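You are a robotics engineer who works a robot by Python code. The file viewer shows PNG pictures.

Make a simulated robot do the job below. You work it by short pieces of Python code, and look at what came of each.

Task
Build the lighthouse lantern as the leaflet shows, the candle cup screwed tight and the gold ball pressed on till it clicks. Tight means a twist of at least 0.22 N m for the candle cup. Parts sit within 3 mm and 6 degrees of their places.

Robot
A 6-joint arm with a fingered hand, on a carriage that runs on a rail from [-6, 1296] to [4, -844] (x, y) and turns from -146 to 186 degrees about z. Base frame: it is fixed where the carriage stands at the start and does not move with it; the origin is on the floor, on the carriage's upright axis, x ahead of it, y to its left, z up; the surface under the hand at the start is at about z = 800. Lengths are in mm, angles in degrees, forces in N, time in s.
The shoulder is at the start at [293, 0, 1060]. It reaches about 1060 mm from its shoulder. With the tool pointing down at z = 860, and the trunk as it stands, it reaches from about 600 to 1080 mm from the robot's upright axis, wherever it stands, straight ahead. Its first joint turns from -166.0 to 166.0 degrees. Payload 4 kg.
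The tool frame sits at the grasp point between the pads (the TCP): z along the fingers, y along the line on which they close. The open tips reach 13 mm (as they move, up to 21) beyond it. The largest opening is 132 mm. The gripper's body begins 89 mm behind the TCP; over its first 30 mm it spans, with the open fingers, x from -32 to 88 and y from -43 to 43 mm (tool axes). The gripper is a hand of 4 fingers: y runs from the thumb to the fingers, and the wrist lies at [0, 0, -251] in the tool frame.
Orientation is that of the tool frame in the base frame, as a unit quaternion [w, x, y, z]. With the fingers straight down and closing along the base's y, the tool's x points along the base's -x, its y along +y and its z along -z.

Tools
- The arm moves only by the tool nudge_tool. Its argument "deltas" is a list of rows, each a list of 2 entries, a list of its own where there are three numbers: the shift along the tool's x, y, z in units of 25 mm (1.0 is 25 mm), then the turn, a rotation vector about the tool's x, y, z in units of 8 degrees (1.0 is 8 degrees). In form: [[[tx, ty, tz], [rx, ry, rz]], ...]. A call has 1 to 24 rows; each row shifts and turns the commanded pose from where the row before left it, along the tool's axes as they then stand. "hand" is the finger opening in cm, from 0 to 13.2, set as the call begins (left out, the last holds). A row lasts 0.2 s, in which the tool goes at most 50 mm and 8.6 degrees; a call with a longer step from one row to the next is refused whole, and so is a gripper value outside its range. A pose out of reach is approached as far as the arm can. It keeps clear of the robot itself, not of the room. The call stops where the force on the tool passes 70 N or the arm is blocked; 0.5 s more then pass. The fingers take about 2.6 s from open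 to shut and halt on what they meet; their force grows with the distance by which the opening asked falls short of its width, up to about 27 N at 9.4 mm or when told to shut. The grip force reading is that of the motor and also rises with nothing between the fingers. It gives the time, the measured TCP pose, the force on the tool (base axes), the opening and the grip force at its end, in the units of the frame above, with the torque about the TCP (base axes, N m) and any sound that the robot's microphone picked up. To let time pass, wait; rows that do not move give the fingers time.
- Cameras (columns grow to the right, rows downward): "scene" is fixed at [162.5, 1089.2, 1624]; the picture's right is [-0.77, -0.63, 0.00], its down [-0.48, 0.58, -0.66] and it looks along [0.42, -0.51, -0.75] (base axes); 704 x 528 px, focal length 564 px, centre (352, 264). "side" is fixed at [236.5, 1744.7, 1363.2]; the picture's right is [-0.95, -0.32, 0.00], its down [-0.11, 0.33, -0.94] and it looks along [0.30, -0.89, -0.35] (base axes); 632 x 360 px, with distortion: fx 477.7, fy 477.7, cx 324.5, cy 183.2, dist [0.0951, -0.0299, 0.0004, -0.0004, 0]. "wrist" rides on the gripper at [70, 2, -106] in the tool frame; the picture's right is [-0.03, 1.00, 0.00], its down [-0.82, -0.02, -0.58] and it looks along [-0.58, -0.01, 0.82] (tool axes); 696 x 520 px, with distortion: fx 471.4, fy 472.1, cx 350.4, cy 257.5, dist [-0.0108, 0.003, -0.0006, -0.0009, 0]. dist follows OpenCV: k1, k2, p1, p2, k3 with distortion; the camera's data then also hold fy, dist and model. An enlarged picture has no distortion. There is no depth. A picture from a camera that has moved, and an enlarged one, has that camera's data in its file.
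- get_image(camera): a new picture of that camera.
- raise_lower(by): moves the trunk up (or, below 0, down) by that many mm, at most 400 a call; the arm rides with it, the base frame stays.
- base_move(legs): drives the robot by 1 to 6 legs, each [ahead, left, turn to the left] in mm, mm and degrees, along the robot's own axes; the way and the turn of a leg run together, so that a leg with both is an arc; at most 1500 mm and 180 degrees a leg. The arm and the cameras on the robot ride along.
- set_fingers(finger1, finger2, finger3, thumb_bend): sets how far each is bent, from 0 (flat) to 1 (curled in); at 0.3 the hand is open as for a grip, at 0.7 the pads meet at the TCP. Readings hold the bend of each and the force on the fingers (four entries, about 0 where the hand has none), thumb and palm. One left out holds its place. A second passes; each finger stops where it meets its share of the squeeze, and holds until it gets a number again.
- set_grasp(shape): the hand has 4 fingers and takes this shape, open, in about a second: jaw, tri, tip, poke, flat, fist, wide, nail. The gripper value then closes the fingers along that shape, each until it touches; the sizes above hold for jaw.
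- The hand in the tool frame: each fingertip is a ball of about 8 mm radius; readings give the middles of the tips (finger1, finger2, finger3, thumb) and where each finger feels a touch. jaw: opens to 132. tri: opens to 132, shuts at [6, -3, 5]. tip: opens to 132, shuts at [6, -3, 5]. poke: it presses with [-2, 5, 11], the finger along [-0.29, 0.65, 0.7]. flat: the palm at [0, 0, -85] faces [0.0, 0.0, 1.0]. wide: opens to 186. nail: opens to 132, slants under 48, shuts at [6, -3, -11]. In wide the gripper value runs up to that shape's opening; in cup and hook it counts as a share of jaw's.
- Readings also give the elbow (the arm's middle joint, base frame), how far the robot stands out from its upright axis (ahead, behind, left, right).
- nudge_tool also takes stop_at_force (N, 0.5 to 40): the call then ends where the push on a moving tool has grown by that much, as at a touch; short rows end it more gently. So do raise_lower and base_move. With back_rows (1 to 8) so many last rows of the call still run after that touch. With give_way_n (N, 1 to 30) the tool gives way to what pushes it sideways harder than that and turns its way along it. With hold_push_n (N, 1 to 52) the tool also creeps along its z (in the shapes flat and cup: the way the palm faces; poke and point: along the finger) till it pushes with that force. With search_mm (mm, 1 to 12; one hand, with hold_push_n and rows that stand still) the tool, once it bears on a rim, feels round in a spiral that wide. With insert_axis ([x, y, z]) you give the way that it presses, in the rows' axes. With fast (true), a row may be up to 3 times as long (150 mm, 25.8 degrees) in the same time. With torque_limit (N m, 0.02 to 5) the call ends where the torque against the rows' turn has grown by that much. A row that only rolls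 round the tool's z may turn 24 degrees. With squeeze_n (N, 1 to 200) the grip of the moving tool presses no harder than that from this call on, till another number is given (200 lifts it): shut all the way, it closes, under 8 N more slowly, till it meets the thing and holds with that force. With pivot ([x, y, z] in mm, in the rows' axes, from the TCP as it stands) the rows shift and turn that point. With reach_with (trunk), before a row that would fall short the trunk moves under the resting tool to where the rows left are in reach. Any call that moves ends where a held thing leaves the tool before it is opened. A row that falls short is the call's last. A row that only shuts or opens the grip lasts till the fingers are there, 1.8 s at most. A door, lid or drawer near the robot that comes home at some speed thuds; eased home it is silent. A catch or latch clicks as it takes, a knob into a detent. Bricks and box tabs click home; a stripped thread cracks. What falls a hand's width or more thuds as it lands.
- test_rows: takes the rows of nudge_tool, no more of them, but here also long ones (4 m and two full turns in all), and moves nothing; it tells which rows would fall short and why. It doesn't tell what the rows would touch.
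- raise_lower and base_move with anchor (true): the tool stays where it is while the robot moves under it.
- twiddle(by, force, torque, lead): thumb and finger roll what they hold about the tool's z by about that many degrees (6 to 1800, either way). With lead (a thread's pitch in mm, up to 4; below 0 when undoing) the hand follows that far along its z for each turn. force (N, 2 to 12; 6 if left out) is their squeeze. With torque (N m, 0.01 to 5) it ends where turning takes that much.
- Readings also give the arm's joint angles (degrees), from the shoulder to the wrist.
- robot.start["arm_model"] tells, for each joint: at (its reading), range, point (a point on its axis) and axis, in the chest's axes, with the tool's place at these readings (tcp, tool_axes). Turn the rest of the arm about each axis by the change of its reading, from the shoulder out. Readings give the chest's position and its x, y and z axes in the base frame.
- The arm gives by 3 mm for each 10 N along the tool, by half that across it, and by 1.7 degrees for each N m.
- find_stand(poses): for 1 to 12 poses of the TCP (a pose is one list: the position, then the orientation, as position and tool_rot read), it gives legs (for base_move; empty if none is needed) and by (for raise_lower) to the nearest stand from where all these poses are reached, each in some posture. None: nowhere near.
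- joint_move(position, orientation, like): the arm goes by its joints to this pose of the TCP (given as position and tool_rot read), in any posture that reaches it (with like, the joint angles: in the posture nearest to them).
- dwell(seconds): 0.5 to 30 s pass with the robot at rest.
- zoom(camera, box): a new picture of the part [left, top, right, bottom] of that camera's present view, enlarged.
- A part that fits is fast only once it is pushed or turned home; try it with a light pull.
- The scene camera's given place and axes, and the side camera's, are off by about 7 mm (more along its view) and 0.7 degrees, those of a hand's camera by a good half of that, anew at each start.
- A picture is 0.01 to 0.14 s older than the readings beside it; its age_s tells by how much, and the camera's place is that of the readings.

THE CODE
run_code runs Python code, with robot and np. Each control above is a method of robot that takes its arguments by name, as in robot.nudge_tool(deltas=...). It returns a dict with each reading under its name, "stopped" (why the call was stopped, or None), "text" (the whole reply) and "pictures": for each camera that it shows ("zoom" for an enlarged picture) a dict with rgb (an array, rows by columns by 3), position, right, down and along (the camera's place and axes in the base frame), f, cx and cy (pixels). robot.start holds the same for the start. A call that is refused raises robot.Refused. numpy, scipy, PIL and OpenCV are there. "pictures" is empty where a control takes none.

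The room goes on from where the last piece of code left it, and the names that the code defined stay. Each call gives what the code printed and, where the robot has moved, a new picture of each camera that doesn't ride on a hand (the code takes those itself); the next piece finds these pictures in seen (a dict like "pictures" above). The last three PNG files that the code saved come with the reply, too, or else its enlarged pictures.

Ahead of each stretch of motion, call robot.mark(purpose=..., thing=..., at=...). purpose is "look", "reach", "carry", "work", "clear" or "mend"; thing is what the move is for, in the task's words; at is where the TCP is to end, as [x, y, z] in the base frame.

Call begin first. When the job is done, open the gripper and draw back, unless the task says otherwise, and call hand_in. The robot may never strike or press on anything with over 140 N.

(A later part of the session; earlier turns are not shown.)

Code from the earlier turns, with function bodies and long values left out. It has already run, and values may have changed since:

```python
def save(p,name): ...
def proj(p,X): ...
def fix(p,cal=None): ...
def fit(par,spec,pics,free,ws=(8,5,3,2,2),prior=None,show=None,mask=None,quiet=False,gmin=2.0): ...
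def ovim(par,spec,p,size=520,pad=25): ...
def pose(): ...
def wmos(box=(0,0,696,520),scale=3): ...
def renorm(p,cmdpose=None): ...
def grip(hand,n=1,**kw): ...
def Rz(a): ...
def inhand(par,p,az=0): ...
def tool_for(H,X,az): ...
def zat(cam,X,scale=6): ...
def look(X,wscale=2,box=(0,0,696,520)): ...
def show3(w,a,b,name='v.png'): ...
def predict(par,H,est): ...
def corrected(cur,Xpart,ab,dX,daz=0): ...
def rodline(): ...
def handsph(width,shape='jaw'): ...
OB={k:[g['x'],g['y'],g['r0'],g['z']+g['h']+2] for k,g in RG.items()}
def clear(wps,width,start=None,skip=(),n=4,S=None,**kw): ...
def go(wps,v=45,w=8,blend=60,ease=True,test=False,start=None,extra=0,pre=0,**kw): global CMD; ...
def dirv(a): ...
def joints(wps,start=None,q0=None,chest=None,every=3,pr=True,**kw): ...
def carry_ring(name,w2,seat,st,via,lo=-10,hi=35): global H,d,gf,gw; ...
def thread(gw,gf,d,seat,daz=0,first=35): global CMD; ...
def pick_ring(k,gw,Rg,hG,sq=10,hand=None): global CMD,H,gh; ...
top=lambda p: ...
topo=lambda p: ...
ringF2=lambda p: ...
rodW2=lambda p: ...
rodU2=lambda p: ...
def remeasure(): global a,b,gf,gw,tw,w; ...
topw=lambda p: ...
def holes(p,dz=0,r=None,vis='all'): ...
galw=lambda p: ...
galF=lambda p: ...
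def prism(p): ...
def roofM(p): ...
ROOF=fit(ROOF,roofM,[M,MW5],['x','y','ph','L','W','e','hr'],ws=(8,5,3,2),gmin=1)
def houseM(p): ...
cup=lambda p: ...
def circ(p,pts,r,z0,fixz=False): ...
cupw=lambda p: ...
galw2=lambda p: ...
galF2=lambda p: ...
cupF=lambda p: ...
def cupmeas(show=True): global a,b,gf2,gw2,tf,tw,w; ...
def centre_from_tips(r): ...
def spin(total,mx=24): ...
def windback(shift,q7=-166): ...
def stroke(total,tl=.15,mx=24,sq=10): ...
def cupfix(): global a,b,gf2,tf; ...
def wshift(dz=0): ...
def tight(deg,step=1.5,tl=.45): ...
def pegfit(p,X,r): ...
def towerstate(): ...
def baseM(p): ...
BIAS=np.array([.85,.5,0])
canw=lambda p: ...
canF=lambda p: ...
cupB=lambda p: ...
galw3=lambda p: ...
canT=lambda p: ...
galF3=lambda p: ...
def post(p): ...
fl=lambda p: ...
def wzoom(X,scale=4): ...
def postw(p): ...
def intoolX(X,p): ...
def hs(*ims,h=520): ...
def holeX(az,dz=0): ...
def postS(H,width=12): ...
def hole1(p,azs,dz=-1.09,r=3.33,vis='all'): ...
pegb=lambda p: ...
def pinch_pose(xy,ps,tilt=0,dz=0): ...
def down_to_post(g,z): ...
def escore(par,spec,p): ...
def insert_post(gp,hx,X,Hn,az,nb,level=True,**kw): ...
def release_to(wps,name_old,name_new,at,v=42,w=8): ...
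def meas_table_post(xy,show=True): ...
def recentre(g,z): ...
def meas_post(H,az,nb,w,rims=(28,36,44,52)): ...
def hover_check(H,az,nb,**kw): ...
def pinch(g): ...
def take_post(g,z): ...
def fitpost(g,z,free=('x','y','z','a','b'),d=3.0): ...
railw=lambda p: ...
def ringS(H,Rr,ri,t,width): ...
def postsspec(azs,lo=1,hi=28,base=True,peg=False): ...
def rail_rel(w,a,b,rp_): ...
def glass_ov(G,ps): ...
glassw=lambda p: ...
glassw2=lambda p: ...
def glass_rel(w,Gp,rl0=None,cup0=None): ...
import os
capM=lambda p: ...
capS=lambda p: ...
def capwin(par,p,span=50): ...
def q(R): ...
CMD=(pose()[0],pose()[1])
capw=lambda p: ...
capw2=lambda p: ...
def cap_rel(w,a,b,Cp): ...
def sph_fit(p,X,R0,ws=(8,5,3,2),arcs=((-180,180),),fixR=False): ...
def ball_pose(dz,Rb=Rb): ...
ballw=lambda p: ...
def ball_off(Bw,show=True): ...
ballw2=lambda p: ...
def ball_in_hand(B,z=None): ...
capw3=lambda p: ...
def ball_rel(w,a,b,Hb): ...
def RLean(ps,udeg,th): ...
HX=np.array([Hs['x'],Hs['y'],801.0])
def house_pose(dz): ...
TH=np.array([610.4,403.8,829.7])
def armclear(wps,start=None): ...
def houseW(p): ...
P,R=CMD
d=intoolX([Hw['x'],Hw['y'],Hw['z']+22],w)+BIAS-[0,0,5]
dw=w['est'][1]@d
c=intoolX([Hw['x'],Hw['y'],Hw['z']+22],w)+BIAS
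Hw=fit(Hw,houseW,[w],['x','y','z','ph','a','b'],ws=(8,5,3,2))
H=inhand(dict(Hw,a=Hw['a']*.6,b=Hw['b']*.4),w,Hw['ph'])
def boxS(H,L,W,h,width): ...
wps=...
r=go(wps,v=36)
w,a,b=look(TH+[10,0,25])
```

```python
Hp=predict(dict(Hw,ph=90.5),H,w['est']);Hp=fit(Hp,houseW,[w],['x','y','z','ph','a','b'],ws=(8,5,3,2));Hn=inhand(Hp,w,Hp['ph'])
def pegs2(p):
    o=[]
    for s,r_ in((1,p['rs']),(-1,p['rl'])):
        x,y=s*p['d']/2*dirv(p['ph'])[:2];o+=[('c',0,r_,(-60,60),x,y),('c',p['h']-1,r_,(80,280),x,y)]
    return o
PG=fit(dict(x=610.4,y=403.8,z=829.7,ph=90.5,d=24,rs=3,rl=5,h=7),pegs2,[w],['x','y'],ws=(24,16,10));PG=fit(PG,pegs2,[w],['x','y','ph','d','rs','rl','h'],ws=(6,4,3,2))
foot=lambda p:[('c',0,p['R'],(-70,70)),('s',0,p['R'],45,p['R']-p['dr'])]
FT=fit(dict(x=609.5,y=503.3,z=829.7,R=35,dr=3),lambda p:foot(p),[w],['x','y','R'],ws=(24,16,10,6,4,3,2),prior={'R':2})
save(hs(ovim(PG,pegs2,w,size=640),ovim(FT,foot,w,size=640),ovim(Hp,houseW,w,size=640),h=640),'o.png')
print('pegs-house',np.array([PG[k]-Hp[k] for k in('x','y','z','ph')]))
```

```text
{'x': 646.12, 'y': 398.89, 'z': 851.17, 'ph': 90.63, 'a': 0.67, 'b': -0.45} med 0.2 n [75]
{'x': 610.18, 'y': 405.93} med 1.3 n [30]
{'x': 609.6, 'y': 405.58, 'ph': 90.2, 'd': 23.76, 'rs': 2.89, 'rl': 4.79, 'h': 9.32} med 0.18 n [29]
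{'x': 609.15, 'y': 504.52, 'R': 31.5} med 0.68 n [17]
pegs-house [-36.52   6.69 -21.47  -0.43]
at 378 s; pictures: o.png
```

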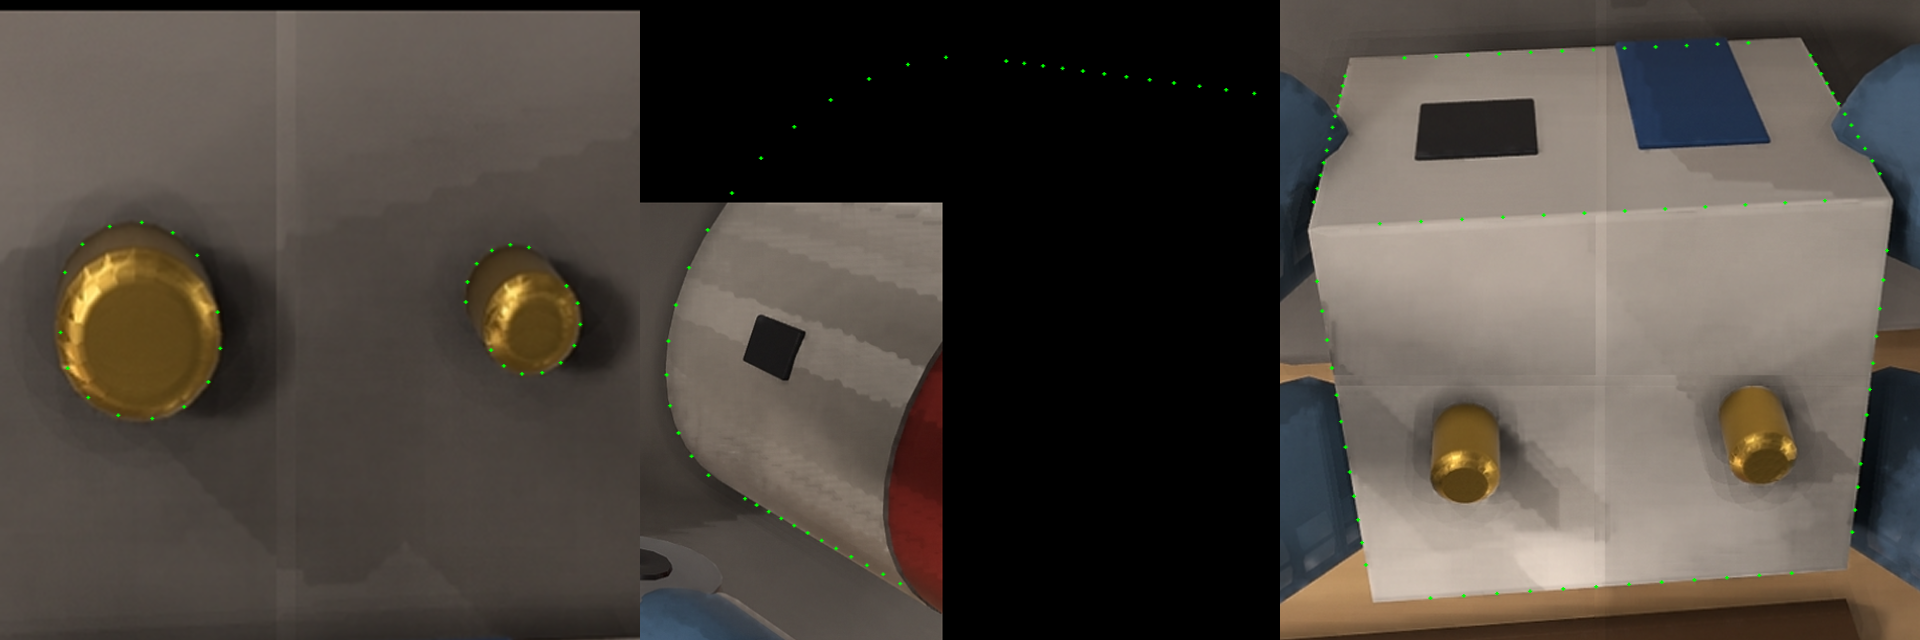

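```python
PG=fit(dict(PG,z=828.4,d=24,rs=3,rl=4.9,h=8.6),pegs2,[w],['x','y','ph','h'],ws=(4,3,2))
def lm(p):
    Q=Rz(p['wa']);P=lambda t,z_:Q@np.array([p['R']+.3-p['dr']*z_/45,t,z_])
    z0,z1,t=p['wz']-5,p['wz']+5,3
    return [('c',0,p['R'],(-40,70)),('l',P(-t,z0),P(t,z0)),('l',P(-t,z1),P(t,z1)),('l',P(-t,z0),P(-t,z1)),('l',P(t,z0),P(t,z1)),('l',np.array([p['ex'],p['ey'],-1]),np.array([p['ex']+34,p['ey']+.3,-1]))]
LM=dict(x=PG['x']-.6,y=PG['y']+99.6,z=828.4,R=32,dr=2.3,wa=-90.5,wz=23,ex=-14,ey=-149.5)
LM=fit(LM,lm,[w],['wz','wa','R','ey'],ws=(24,16,10,6,4,3,2));print(LM)
PGs=fit(dict(PG,x=611,y=403.5,z=829.7),pegs2,[a],['x','y'],ws=(6,4,3,2))
save(hs(ovim(LM,lm,w,size=1000)[300:700],ovim(PGs,pegs2,a),h=520),'o2.png')
cur=CMD;Xc=cur[0]+cur[1]@Hn[0];d=np.array([PG[k]-Hp[k] for k in 'xyz']);print(d)
p2=corrected(cur,Xc,(0.45,-0.25),d+[0,0,12.5],-0.3);p1=(p2[0]+[0,0,8],p2[1],8)
r=go([p1,p2],v=11)
w,a,b=look(TH+[0,0,25]);show3(w,a,b)
houseS=lambda p:[houseM(p)[i] for i in(0,2,6)]
def house_rel(w,a,Hn):
    Hp=predict(dict(Hw,ph=np.degrees(np.arctan2(*(w['est'][1]@Hn[1])[1::-1,0]))),Hn,w['est']);Hp=fit(Hp,houseW,[w],['x','y','z','ph','a','b'],ws=(8,5,3,2))
    L2=fit(LM,lm,[w],['x','y'],ws=(24,16,10),quiet=True);L2=fit(L2,lm,[w],['x','y','z'],ws=(6,4,3,2))
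    d=np.array([L2[k]-LM[k]+PG[k]-Hp[k] for k in 'xyz']);print('WRIST pegs-house',d,'ph',round(Hp['ph'],2))
    Hf=fit(dict(Hp,x=PGs['x']-d[0],y=PGs['y']-d[1],z=829.7-d[2],a=0,b=0),houseS,[a],['x','y'],ws=(5,3,2));print('SCENE pegs-house',PGs['x']-Hf['x'],PGs['y']-Hf['y'])
    save(hs(ovim(L2,lm,w,size=1000)[300:700],ovim(Hf,houseS,a),h=520),'o.png');return Hp,d
Hp,d=house_rel(w,a,Hn)
```

```text
{'x': 609.96, 'y': 405.72, 'ph': 90.24, 'h': 8.91} med 0.2 n [29]
{'wz': 24.93, 'wa': -91.78, 'R': 31.6, 'ey': -151.31} med 0.17 n [69]
{'a': 0, 'b': 0, 'x': np.float64(609.3612417749724), 'y': np.float64(505.31916021813345), 'z': 828.4, 'R': np.float64(31.603015553330575), 'dr': 2.3, 'wa': np.float64(-91.7812670216085), 'wz': np.float64(24.927569764587396), 'ex': -14, 'ey': np.float64(-151.31205251580906)}
{'x': 609.26, 'y': 405.49} med 0.35 n [28]
[-36.16   6.83 -22.77]
t 380.1 pos [609.7, 406.8, 866.4] tilt 5.3 psi 1.1 F [-0.5, -0.7, 0.3] T [0.02, -0.02, 0.03] w 42.5 gf 9.6
   err [ 0.19  1.31 -0.08] [0.29 0.16 0.43] 6 rows
{'x': 610.25, 'y': 407.1, 'z': 840.67, 'ph': 90.57, 'a': 0.44, 'b': 0.42} med 0.16 n [75]
{'x': 605.11, 'y': 505.6, 'z': 829.68} med 0.5 n [26]
WRIST pegs-house [ -4.54  -1.1  -10.99] ph 90.57
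{'x': 615.05, 'y': 406.51} med 0.28 n [15]
SCENE pegs-house -5.794075034243292 -1.0239987967493676
at 380 s; pictures: scene, side, o2.png, v.png, o.png
```

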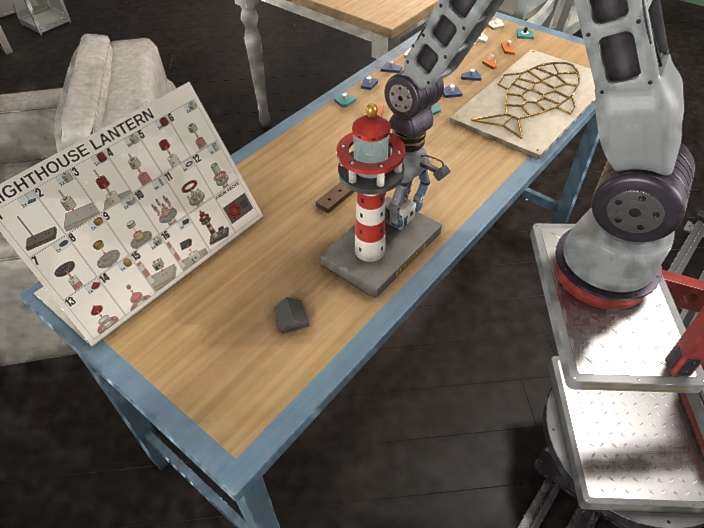

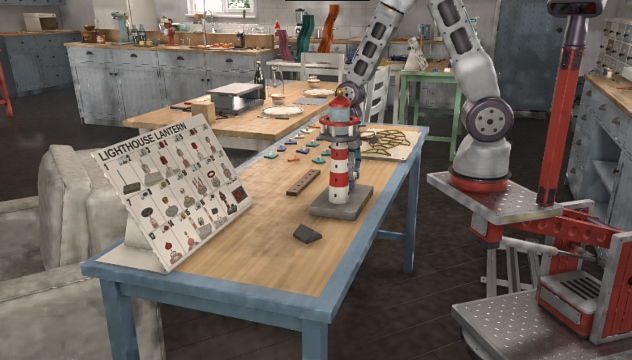

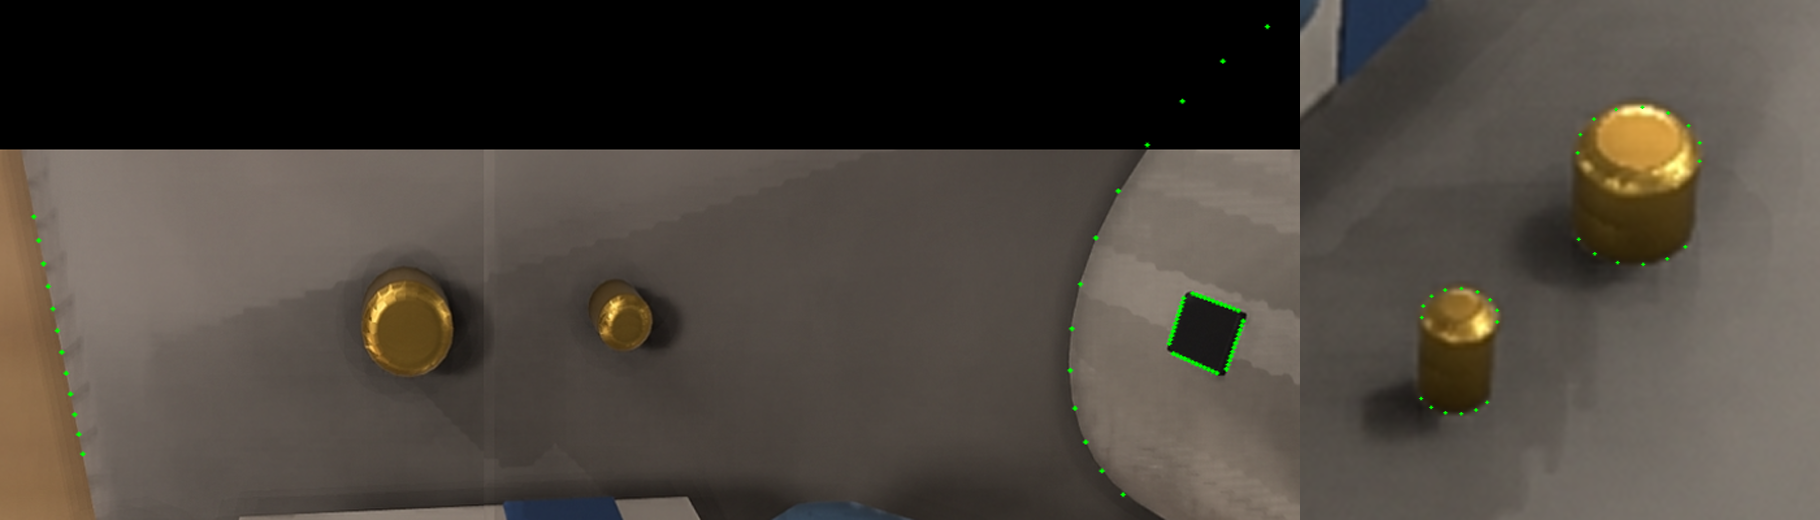

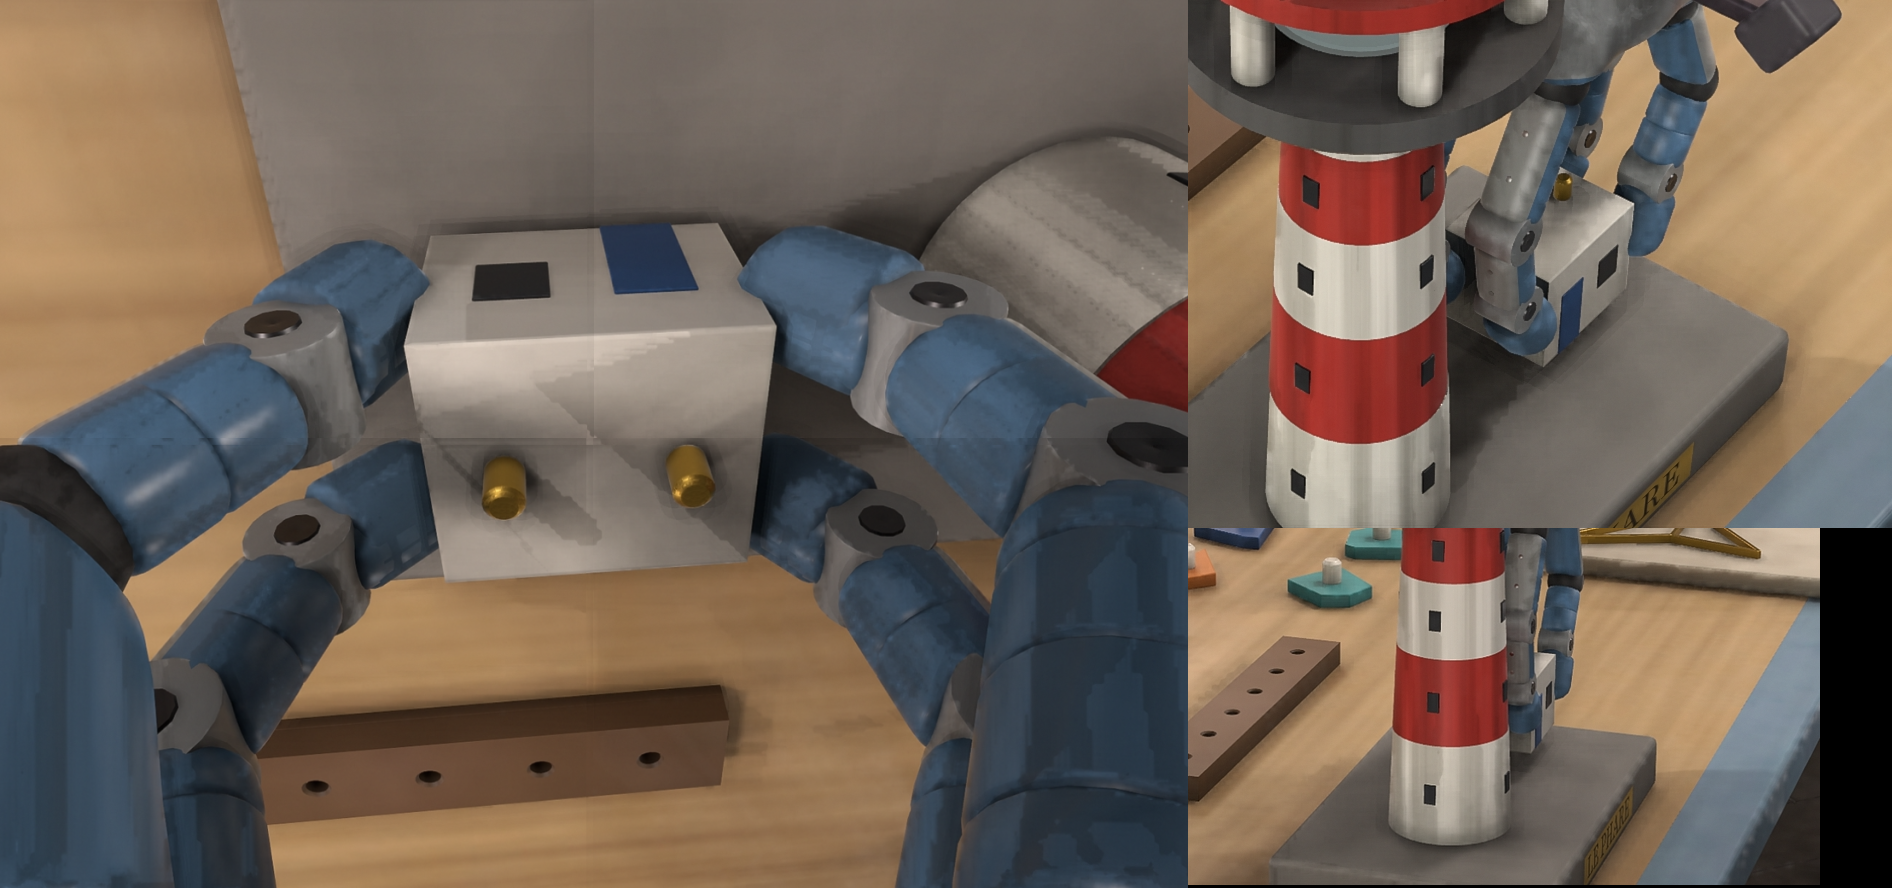

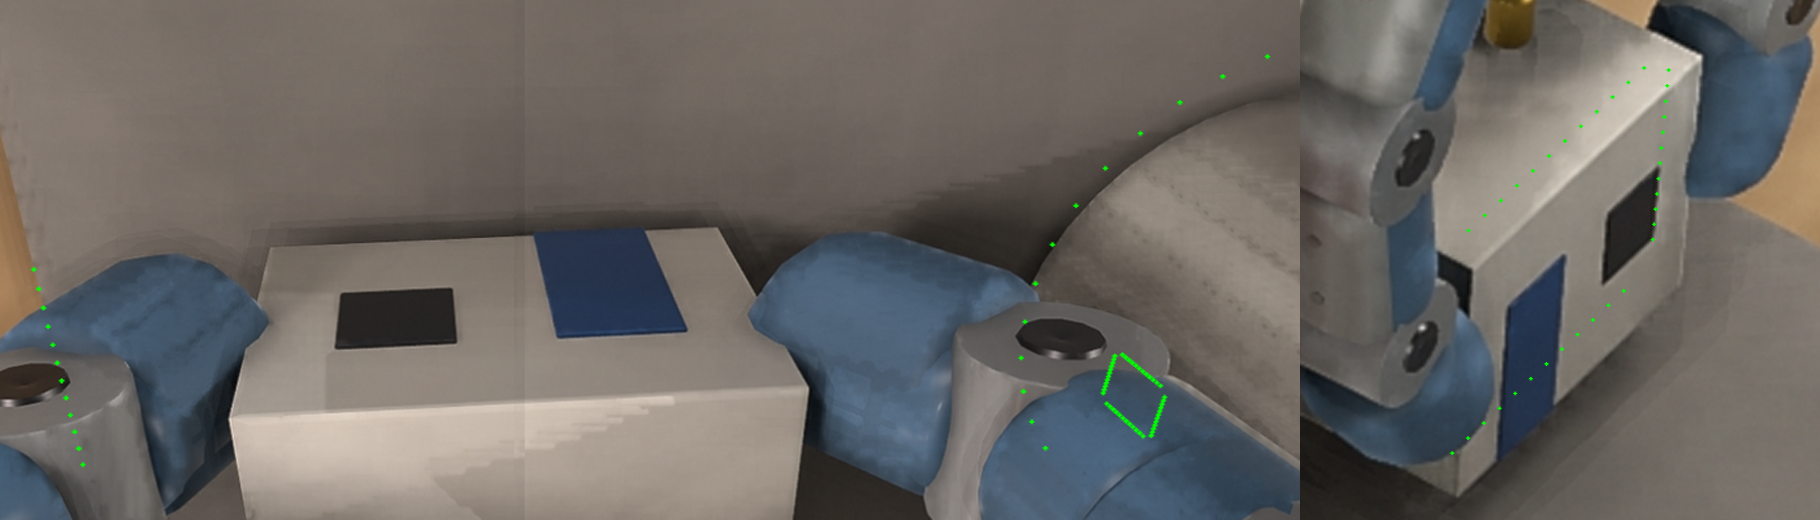

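```python
def lm2(p):
    return [('c',0,p['R'],(-75,0)),('l',np.array([-62,p['ey']-.42,-1]),np.array([-20,p['ey']-.05,-1]))]
def house_rel(w,a,Hn):
    Hp=predict(dict(Hw,ph=np.degrees(np.arctan2(*(w['est'][1]@Hn[1])[1::-1,0]))),Hn,w['est']);Hp=fit(Hp,houseW,[w],['x','y','z','ph','a','b'],ws=(8,5,3,2))
    L2=fit(LM,lm2,[w],['x','y'],ws=(16,10),quiet=True);L2=fit(L2,lm2,[w],['x','y','z'],ws=(6,4,3,2))
    d=np.array([L2[k]-LM[k]+PG[k]-Hp[k] for k in 'xyz']);print('WRIST pegs-house',d,'ph',round(Hp['ph'],2))
    Hf=fit(dict(Hp,x=PGs['x']-d[0],y=PGs['y']-d[1],z=829.7-d[2],a=0,b=0),houseS,[a],['x','y'],ws=(5,3,2));print('SCENE pegs-house',PGs['x']-Hf['x'],PGs['y']-Hf['y'])
    save(hs(ovim(L2,lm2,w,size=1000)[300:700],ovim(Hf,houseS,a),h=520),'o.png');return Hp,d
Hp,d=house_rel(w,a,Hn)
```

```text
{'x': 610.25, 'y': 407.1, 'z': 840.67, 'ph': 90.57, 'a': 0.44, 'b': 0.42} med 0.16 n [75]
{'x': 611.91, 'y': 504.9, 'z': 826.91} med 0.15 n [20]
WRIST pegs-house [  2.26  -1.8  -13.76] ph 90.57
{'x': 608.8, 'y': 405.91} med 0.23 n [32]
SCENE pegs-house 0.45266406880477916 -0.425350886318256
at 380 s; pictures: o.png
```

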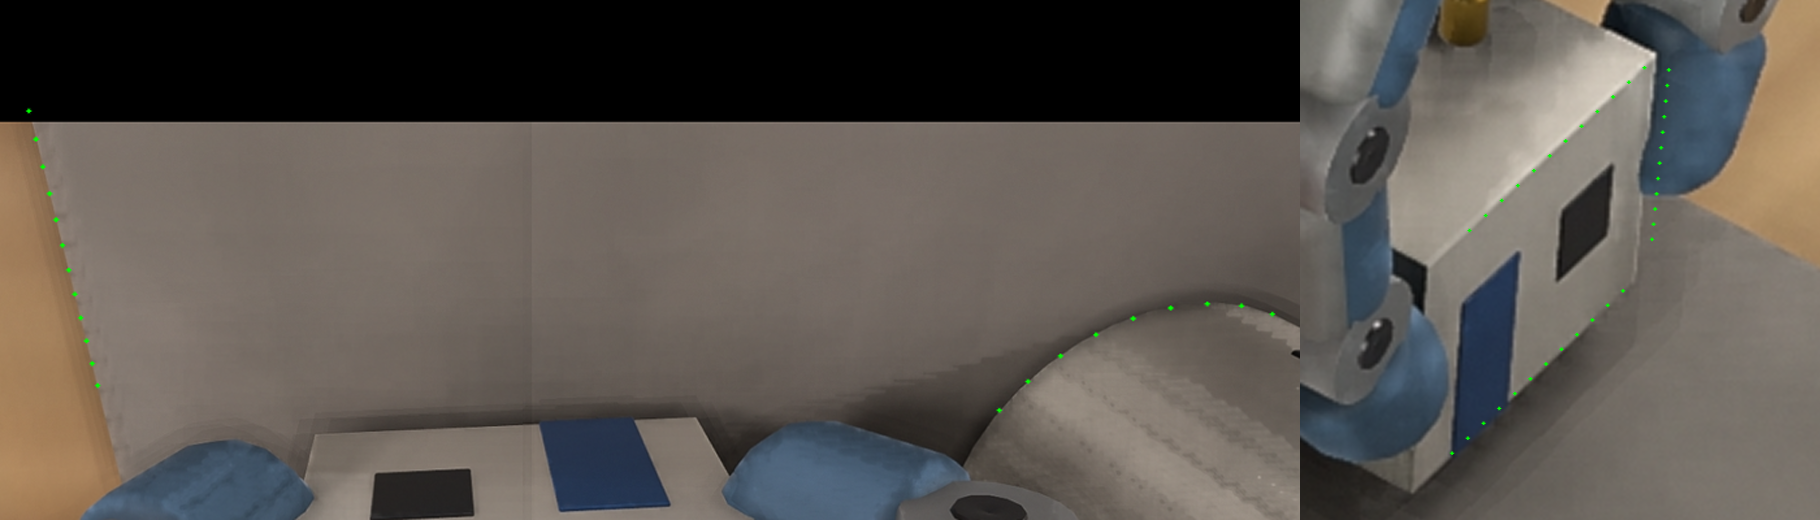

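```python
def dw_(p,door=True):
    Q=Rz(p['ph']);W=p['W']/2+.3;P=lambda s,z_:Q@np.array([s,W,z_])
    return [('l',P(p['d0'],1),P(p['d0'],p['dh'])),('l',P(p['d1'],1),P(p['d1'],p['dh'])),('l',P(p['d0'],p['dh']),P(p['d1'],p['dh'])),
      ('l',P(p['w0'],p['z0']),P(p['w0'],p['z1'])),('l',P(p['w1'],p['z0']),P(p['w1'],p['z1'])),('l',P(p['w0'],p['z0']),P(p['w1'],p['z0'])),('l',P(p['w0'],p['z1']),P(p['w1'],p['z1']))]
Hd=fit(dict(Hp,d0=4,d1=16,dh=24,w0=-15.5,w1=-4.5,z0=15,z1=27),dw_,[w],['d0','d1','dh','w0','w1','z0','z1'],ws=(16,10,6,4,3,2))
for dz in (12.3,13.76):
    Hf=fit(dict(Hd,x=608,y=407.6,z=829.7+dz,a=0,b=0),dw_,[a],['x','y'],ws=(6,4,3,2));print(dz,'SCENE pegs-house',PGs['x']-Hf['x'],PGs['y']-Hf['y'])
Hb=fit(dict(Hd,x=608,y=407.6,z=829.7+13,a=0,b=0),lambda p:dw_(p)[3:]+[houseM(p)[0]],[a,b],['x','y','z'],ws=(4,3,2))
save(hs(ovim(Hd,dw_,w),ovim(Hf,dw_,a),ovim(Hb,dw_,b)),'o.png')
```

```text
{'d0': 3.95, 'd1': 15.96, 'dh': 26.08, 'w0': -16.02, 'w1': -5.08, 'z0': 13.31, 'z1': 26.15} med 0.01 n [84]
{'x': 609.68, 'y': 407.71} med 0.25 n [84]
12.3 SCENE pegs-house -0.42423727829884683 -2.2199443127203153
{'x': 608.86, 'y': 409.0} med 0.25 n [84]
13.76 SCENE pegs-house 0.3962255351998465 -3.511158981982476
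{'x': 607.29, 'y': 408.82, 'z': 846.18} med 0.51 n [39, 45]
at 380 s; pictures: o.png
```

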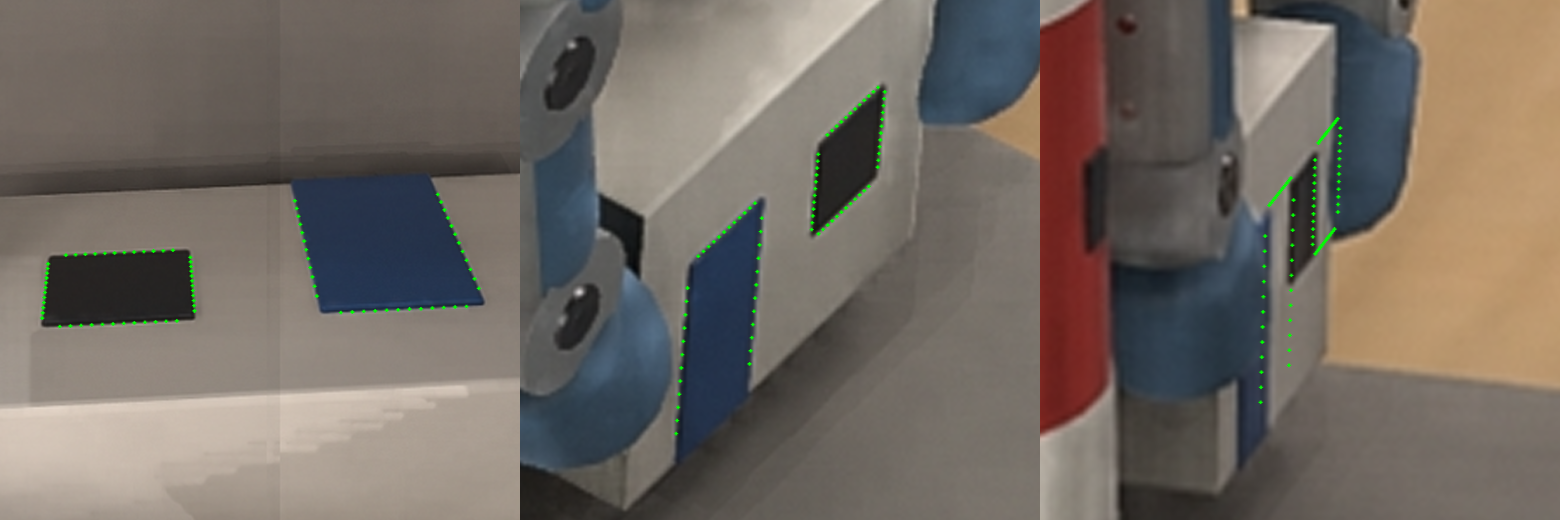

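```python
def lm3(p):
    Q=Rz(p['yaw']);P=lambda *v:Q@np.array(v,float)
    return [('c',0,p['R'],(-75,0)),('l',P(-66,p['ey'],-1),P(-16,p['ey'],-1)),('l',P(p['fx'],-30,-1),P(p['fx'],-8,-1)),('l',P(p['fx'],-143,-1),P(p['fx'],-133,-1))]
L3=fit(dict(LM,x=611.5,y=504.9,z=827,yaw=0.5,fx=67),lm3,[w],['fx'],ws=(24,16,10,6));L3=fit(L3,lm3,[w],['x','y','z','yaw','fx'],ws=(6,4,3,2))
L4=fit(L3,lambda p:lm3(p)[:2],[w],['x','y','z','yaw'],ws=(4,3,2))
for L in(L3,L4):
    pg=np.array([L['x'],L['y'],L['z']])+Rz(L['yaw'])@[0,-99.6,0];print(pg-[Hp[k] for k in 'xyz'],L['yaw']+90-Hp['ph'])
save(ovim(L3,lm3,w,size=1400),'o.png')
```

```text
{'fx': 63.92} med 1.05 n [36]
{'x': 611.9, 'y': 504.86, 'z': 826.96, 'yaw': 0.24, 'fx': 63.99} med 0.17 n [27]
{'x': 611.92, 'y': 504.91, 'z': 826.89, 'yaw': 0.34} med 0.15 n [19]
[  2.06  -1.83 -13.71] -0.33079024326937656
[  2.25  -1.79 -13.79] -0.22933608252802173
at 380 s; pictures: o.png
```

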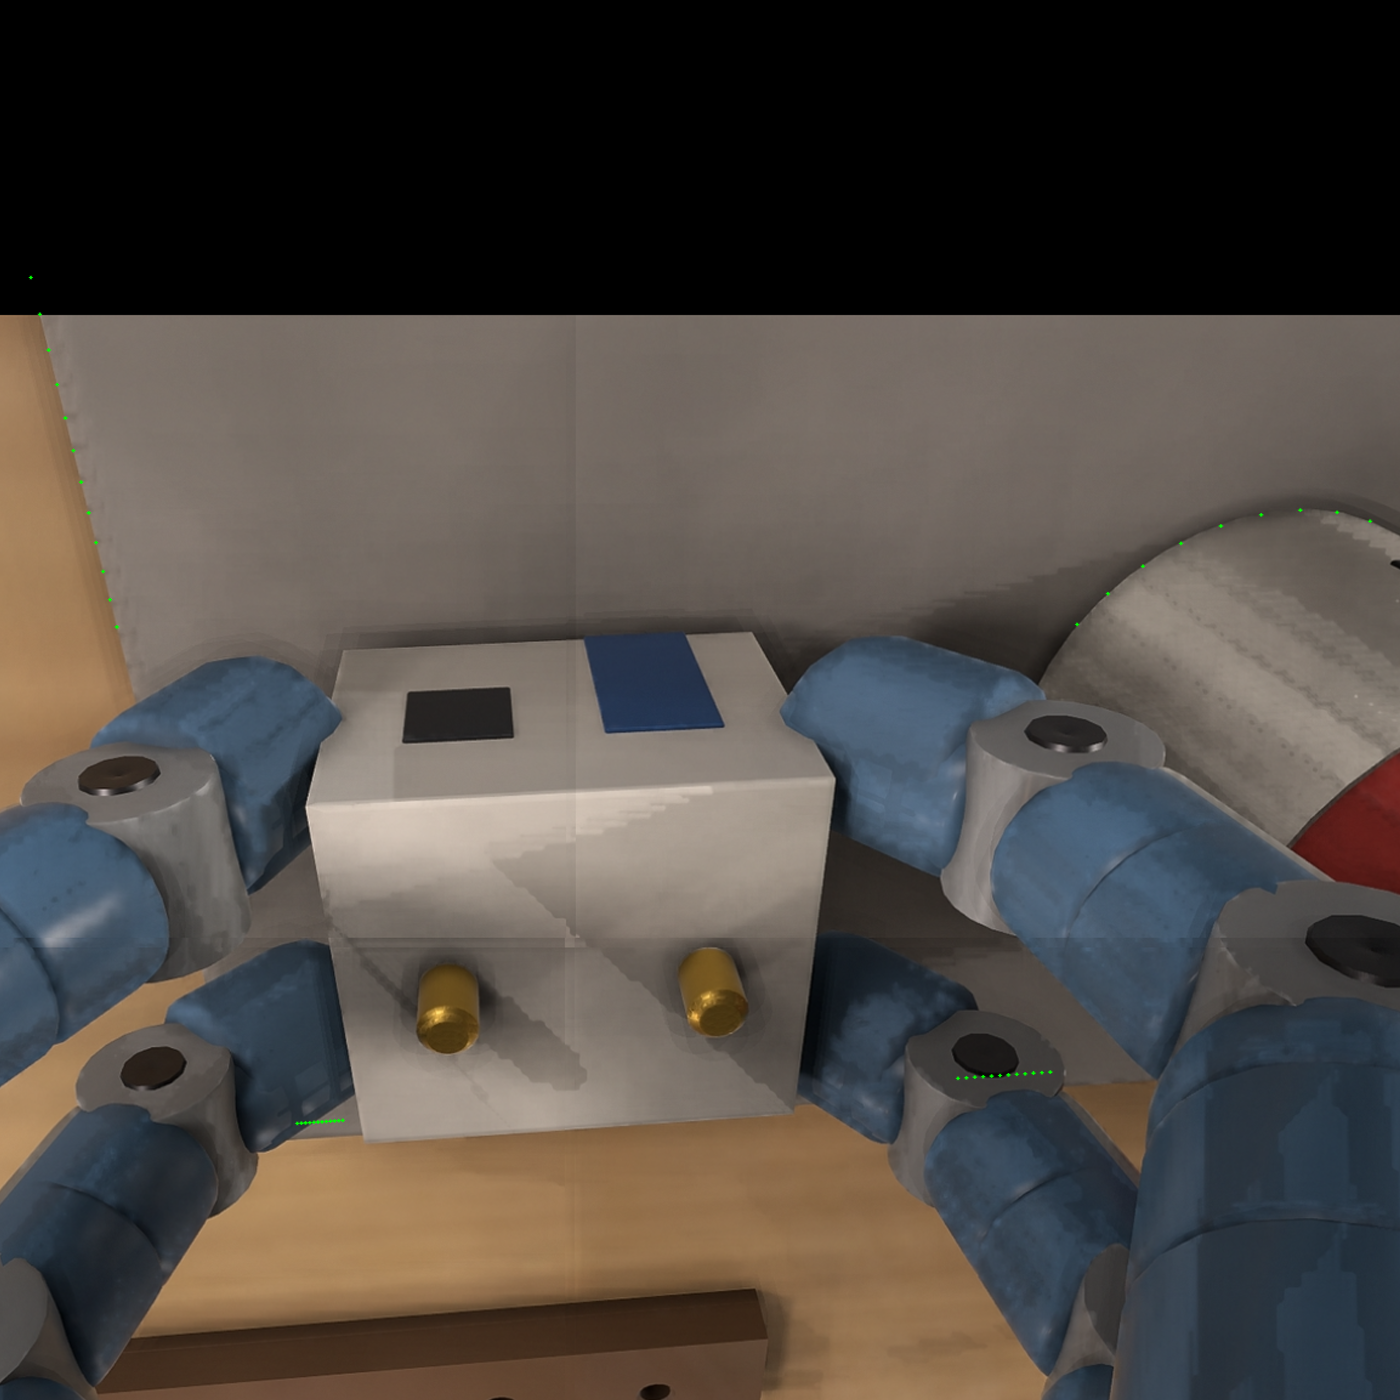

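```python
f=fix(a);pc=np.array([PGs['x'],PGs['y'],829.7]);pegtop=pc+[0.05,-12,8.9]
win=lambda hc:hc+Rz(90.5)@np.array([(Hd['w0']+Hd['w1'])/2,21.4,(Hd['z0']+Hd['z1'])/2])
for nm,d_ in(('first',(-36.16,6.83,-22.77)),('wrist',(2.2,-1.8,-13.8)),('dead',(-.3,-1.4,-12.3))):print(nm,proj(f,win(pc-np.array(d_)))-proj(f,pegtop))
print('now window px',proj(f,win(np.array([Hf['x'],Hf['y'],Hf['z']]))),'peg',proj(f,pegtop))
import glob;fs=sorted(glob.glob('pics/*'),key=os.path.getmtime);print(len(fs),fs[-26:])
```

```text
first [ -20.46 -101.41]
wrist [ 56.62 -18.38]
dead [ 50.82 -18.97]
now window px [419.24 266.12] peg [370.12 283.98]
2968 ['pics/886_side.png', 'pics/1240_side.json', 'pics/1515_scene.png', 'pics/782_wrist.json', 'pics/955_zoom.json', 'pics/1409_zoom.json', 'pics/294_zoom.png', 'pics/1570_zoom.png', 'pics/1544_zoom.json', 'pics/1228_wrist.json', 'pics/281_wrist.json', 'pics/149_zoom.png', 'pics/1218_zoom.json', 'pics/331_zoom.png', 'pics/346_zoom.json', 'pics/031_zoom.png', 'pics/545_zoom.json', 'pics/542_zoom.png', 'pics/620_scene.png', 'pics/1003_side.png', 'pics/1538_zoom.png', 'pics/933_scene.png', 'pics/1166_zoom.png', 'pics/1396_zoom.png', 'pics/503_side.png', 'pics/123_zoom.png']
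at 380 s; pictures: none, as the robot has not moved
```

```python
P,R=CMD;Xc=P+R@Hn[0];p1=corrected((P,R),Xc,(0.3,0.1),np.array([-0.5,-1.8,-1.5]),-0.2)
r=go([p1+(1,),(p1[0]+[0,0,-14],p1[1])],v=2.8,ease=False,stop_at_force=3);print(r['finger forces'])
w,a,b=look(TH+[0,0,25]);show3(w,a,b)
Hp,d=house_rel(w,a,Hn)
Hf=fit(dict(Hd,x=PGs['x'],y=PGs['y'],z=829.7,a=0,b=0),dw_,[a],['x','y'],ws=(6,4,3,2));print('SCENE (if seated) pegs-house',PGs['x']-Hf['x'],PGs['y']-Hf['y'])
```

```text
t 381.9 pos [609.7, 404.8, 854.3] tilt 4.9 psi 0.6 F [-0.8, -0.1, 0.5] T [0.01, -0.04, 0.01] w 42.4 gf 9.8
    ["stopped in row 6: the force on the tool changed by as much as was asked; the commanded pose now lies on the row's line, as far along as the tool got"]
[9.0, 9.4, 9.0, 0.0, 9.4, 0.1]
{'x': 610.74, 'y': 405.24, 'z': 828.72, 'ph': 90.15, 'a': 0.05, 'b': -0.09} med 0.07 n [76]
{'x': 610.5, 'y': 505.29, 'z': 828.02} med 0.24 n [18]
WRIST pegs-house [ 0.36  0.45 -0.7 ] ph 90.15
{'x': 609.54, 'y': 405.98} med 0.23 n [34]
SCENE pegs-house -0.2877104765932472 -0.49493092474205014
{'x': 609.91, 'y': 405.75} med 0.25 n [84]
SCENE (if seated) pegs-house -0.6591400886104566 -0.26354497044951586
at 382 s; pictures: scene, side, v.png, o.png
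```

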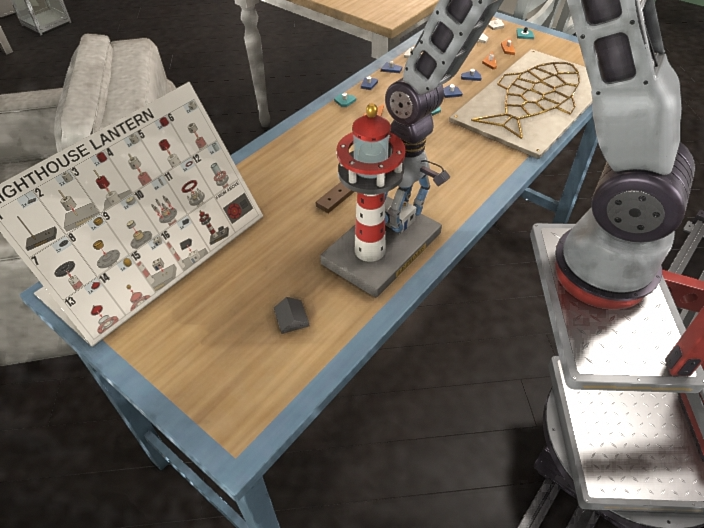

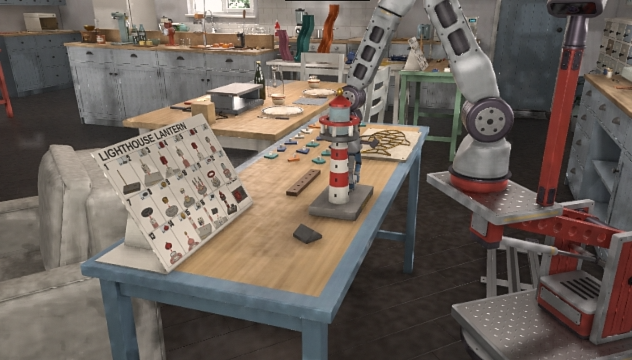

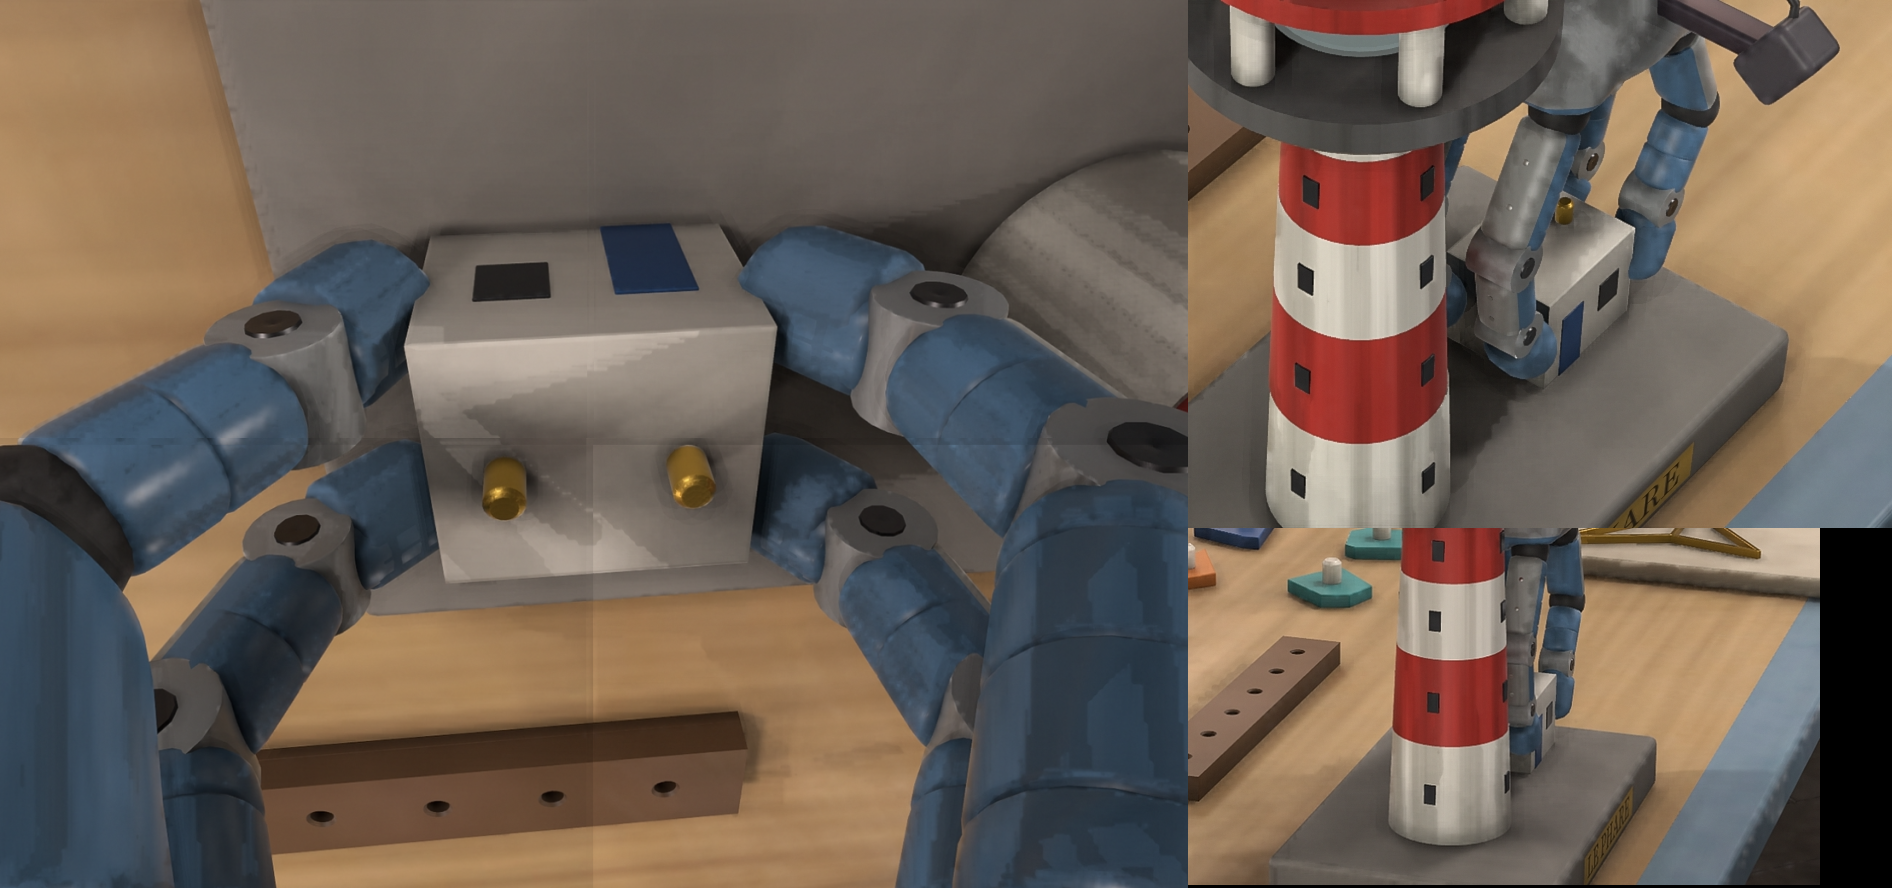

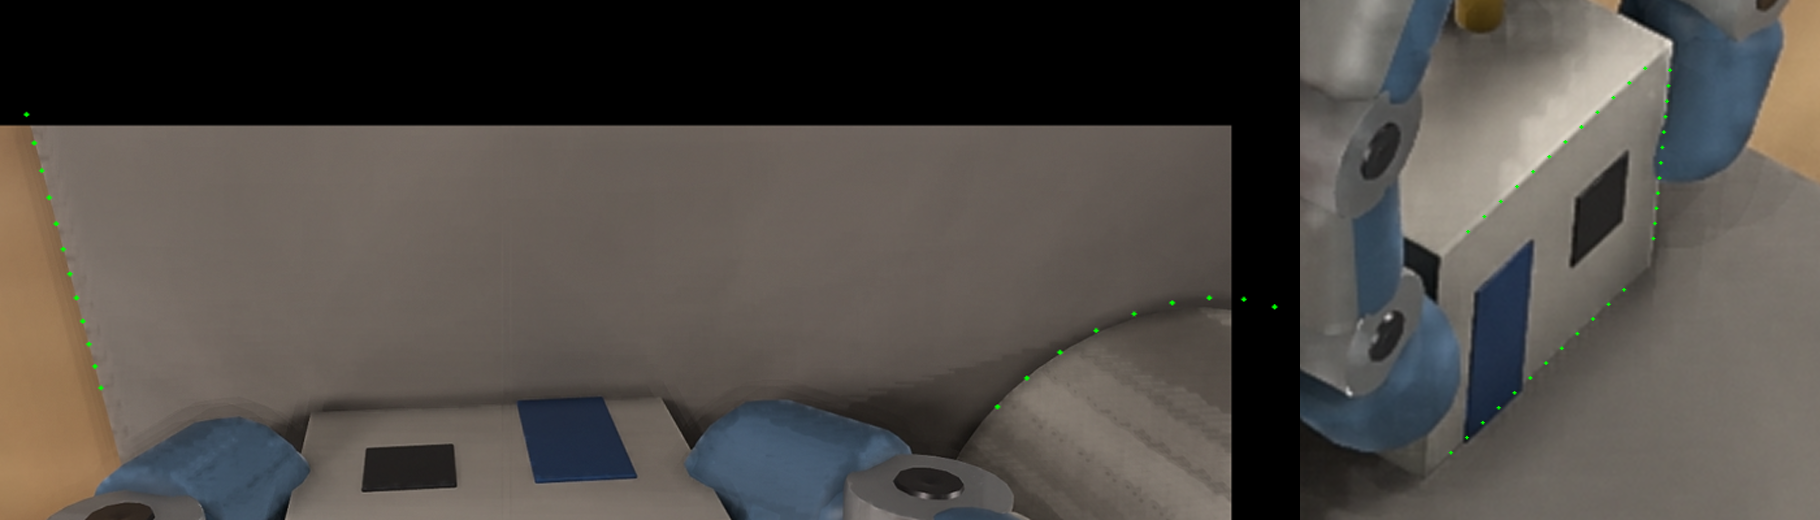

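```python
import inspect
print(ROOF); print(list(OB.keys())); print(pose()); print(CMD)
```

```text
{'a': 0, 'b': 0, 'x': np.float64(631.425257619272), 'y': np.float64(704.2434221448519), 'z': 801, 'ph': np.float64(148.17258163949177), 'L': np.float64(55.71744244351774), 'W': np.float64(52.86558181892895), 'e': np.float64(8.282564548837653), 'hr': np.float64(29.790814792767165)}
['W1', 'gal', 'boss', 'roof00', 'roof01', 'roof02', 'roof10', 'roof11', 'roof12', 'roof20', 'roof21', 'roof22', 'cupT', 'candle', 'q28', 'q148', 'wick', 'base1', 'base2', 'rack0', 'rack1', 'rack2', 'rack3', 'rack4', 'rack5', 'rack6', 'rack7', 'rack8', 'rack9', 'rack10', 'q88', 'q-32', 'q-92', 'q-152', 'rail', 'glassT', 'capT', 'capC', 'capP', 'base3', 'base4', 'base5', 'ballT', 'W2', 'W3', 'W4', 'pegS', 'pegL']
(array([609.7, 404.8, 854.3]), array([[-1.  , -0.01, -0.01],
       [-0.01,  1.  ,  0.09],
       [ 0.01,  0.09, -1.  ]]))
(array([609.7, 404.8, 854.3]), array([[-1.  , -0.01, -0.01],
       [-0.01,  1.  ,  0.08],
       [ 0.01,  0.08, -1.  ]]))
at 382 s; pictures: none, as the robot has not moved
```

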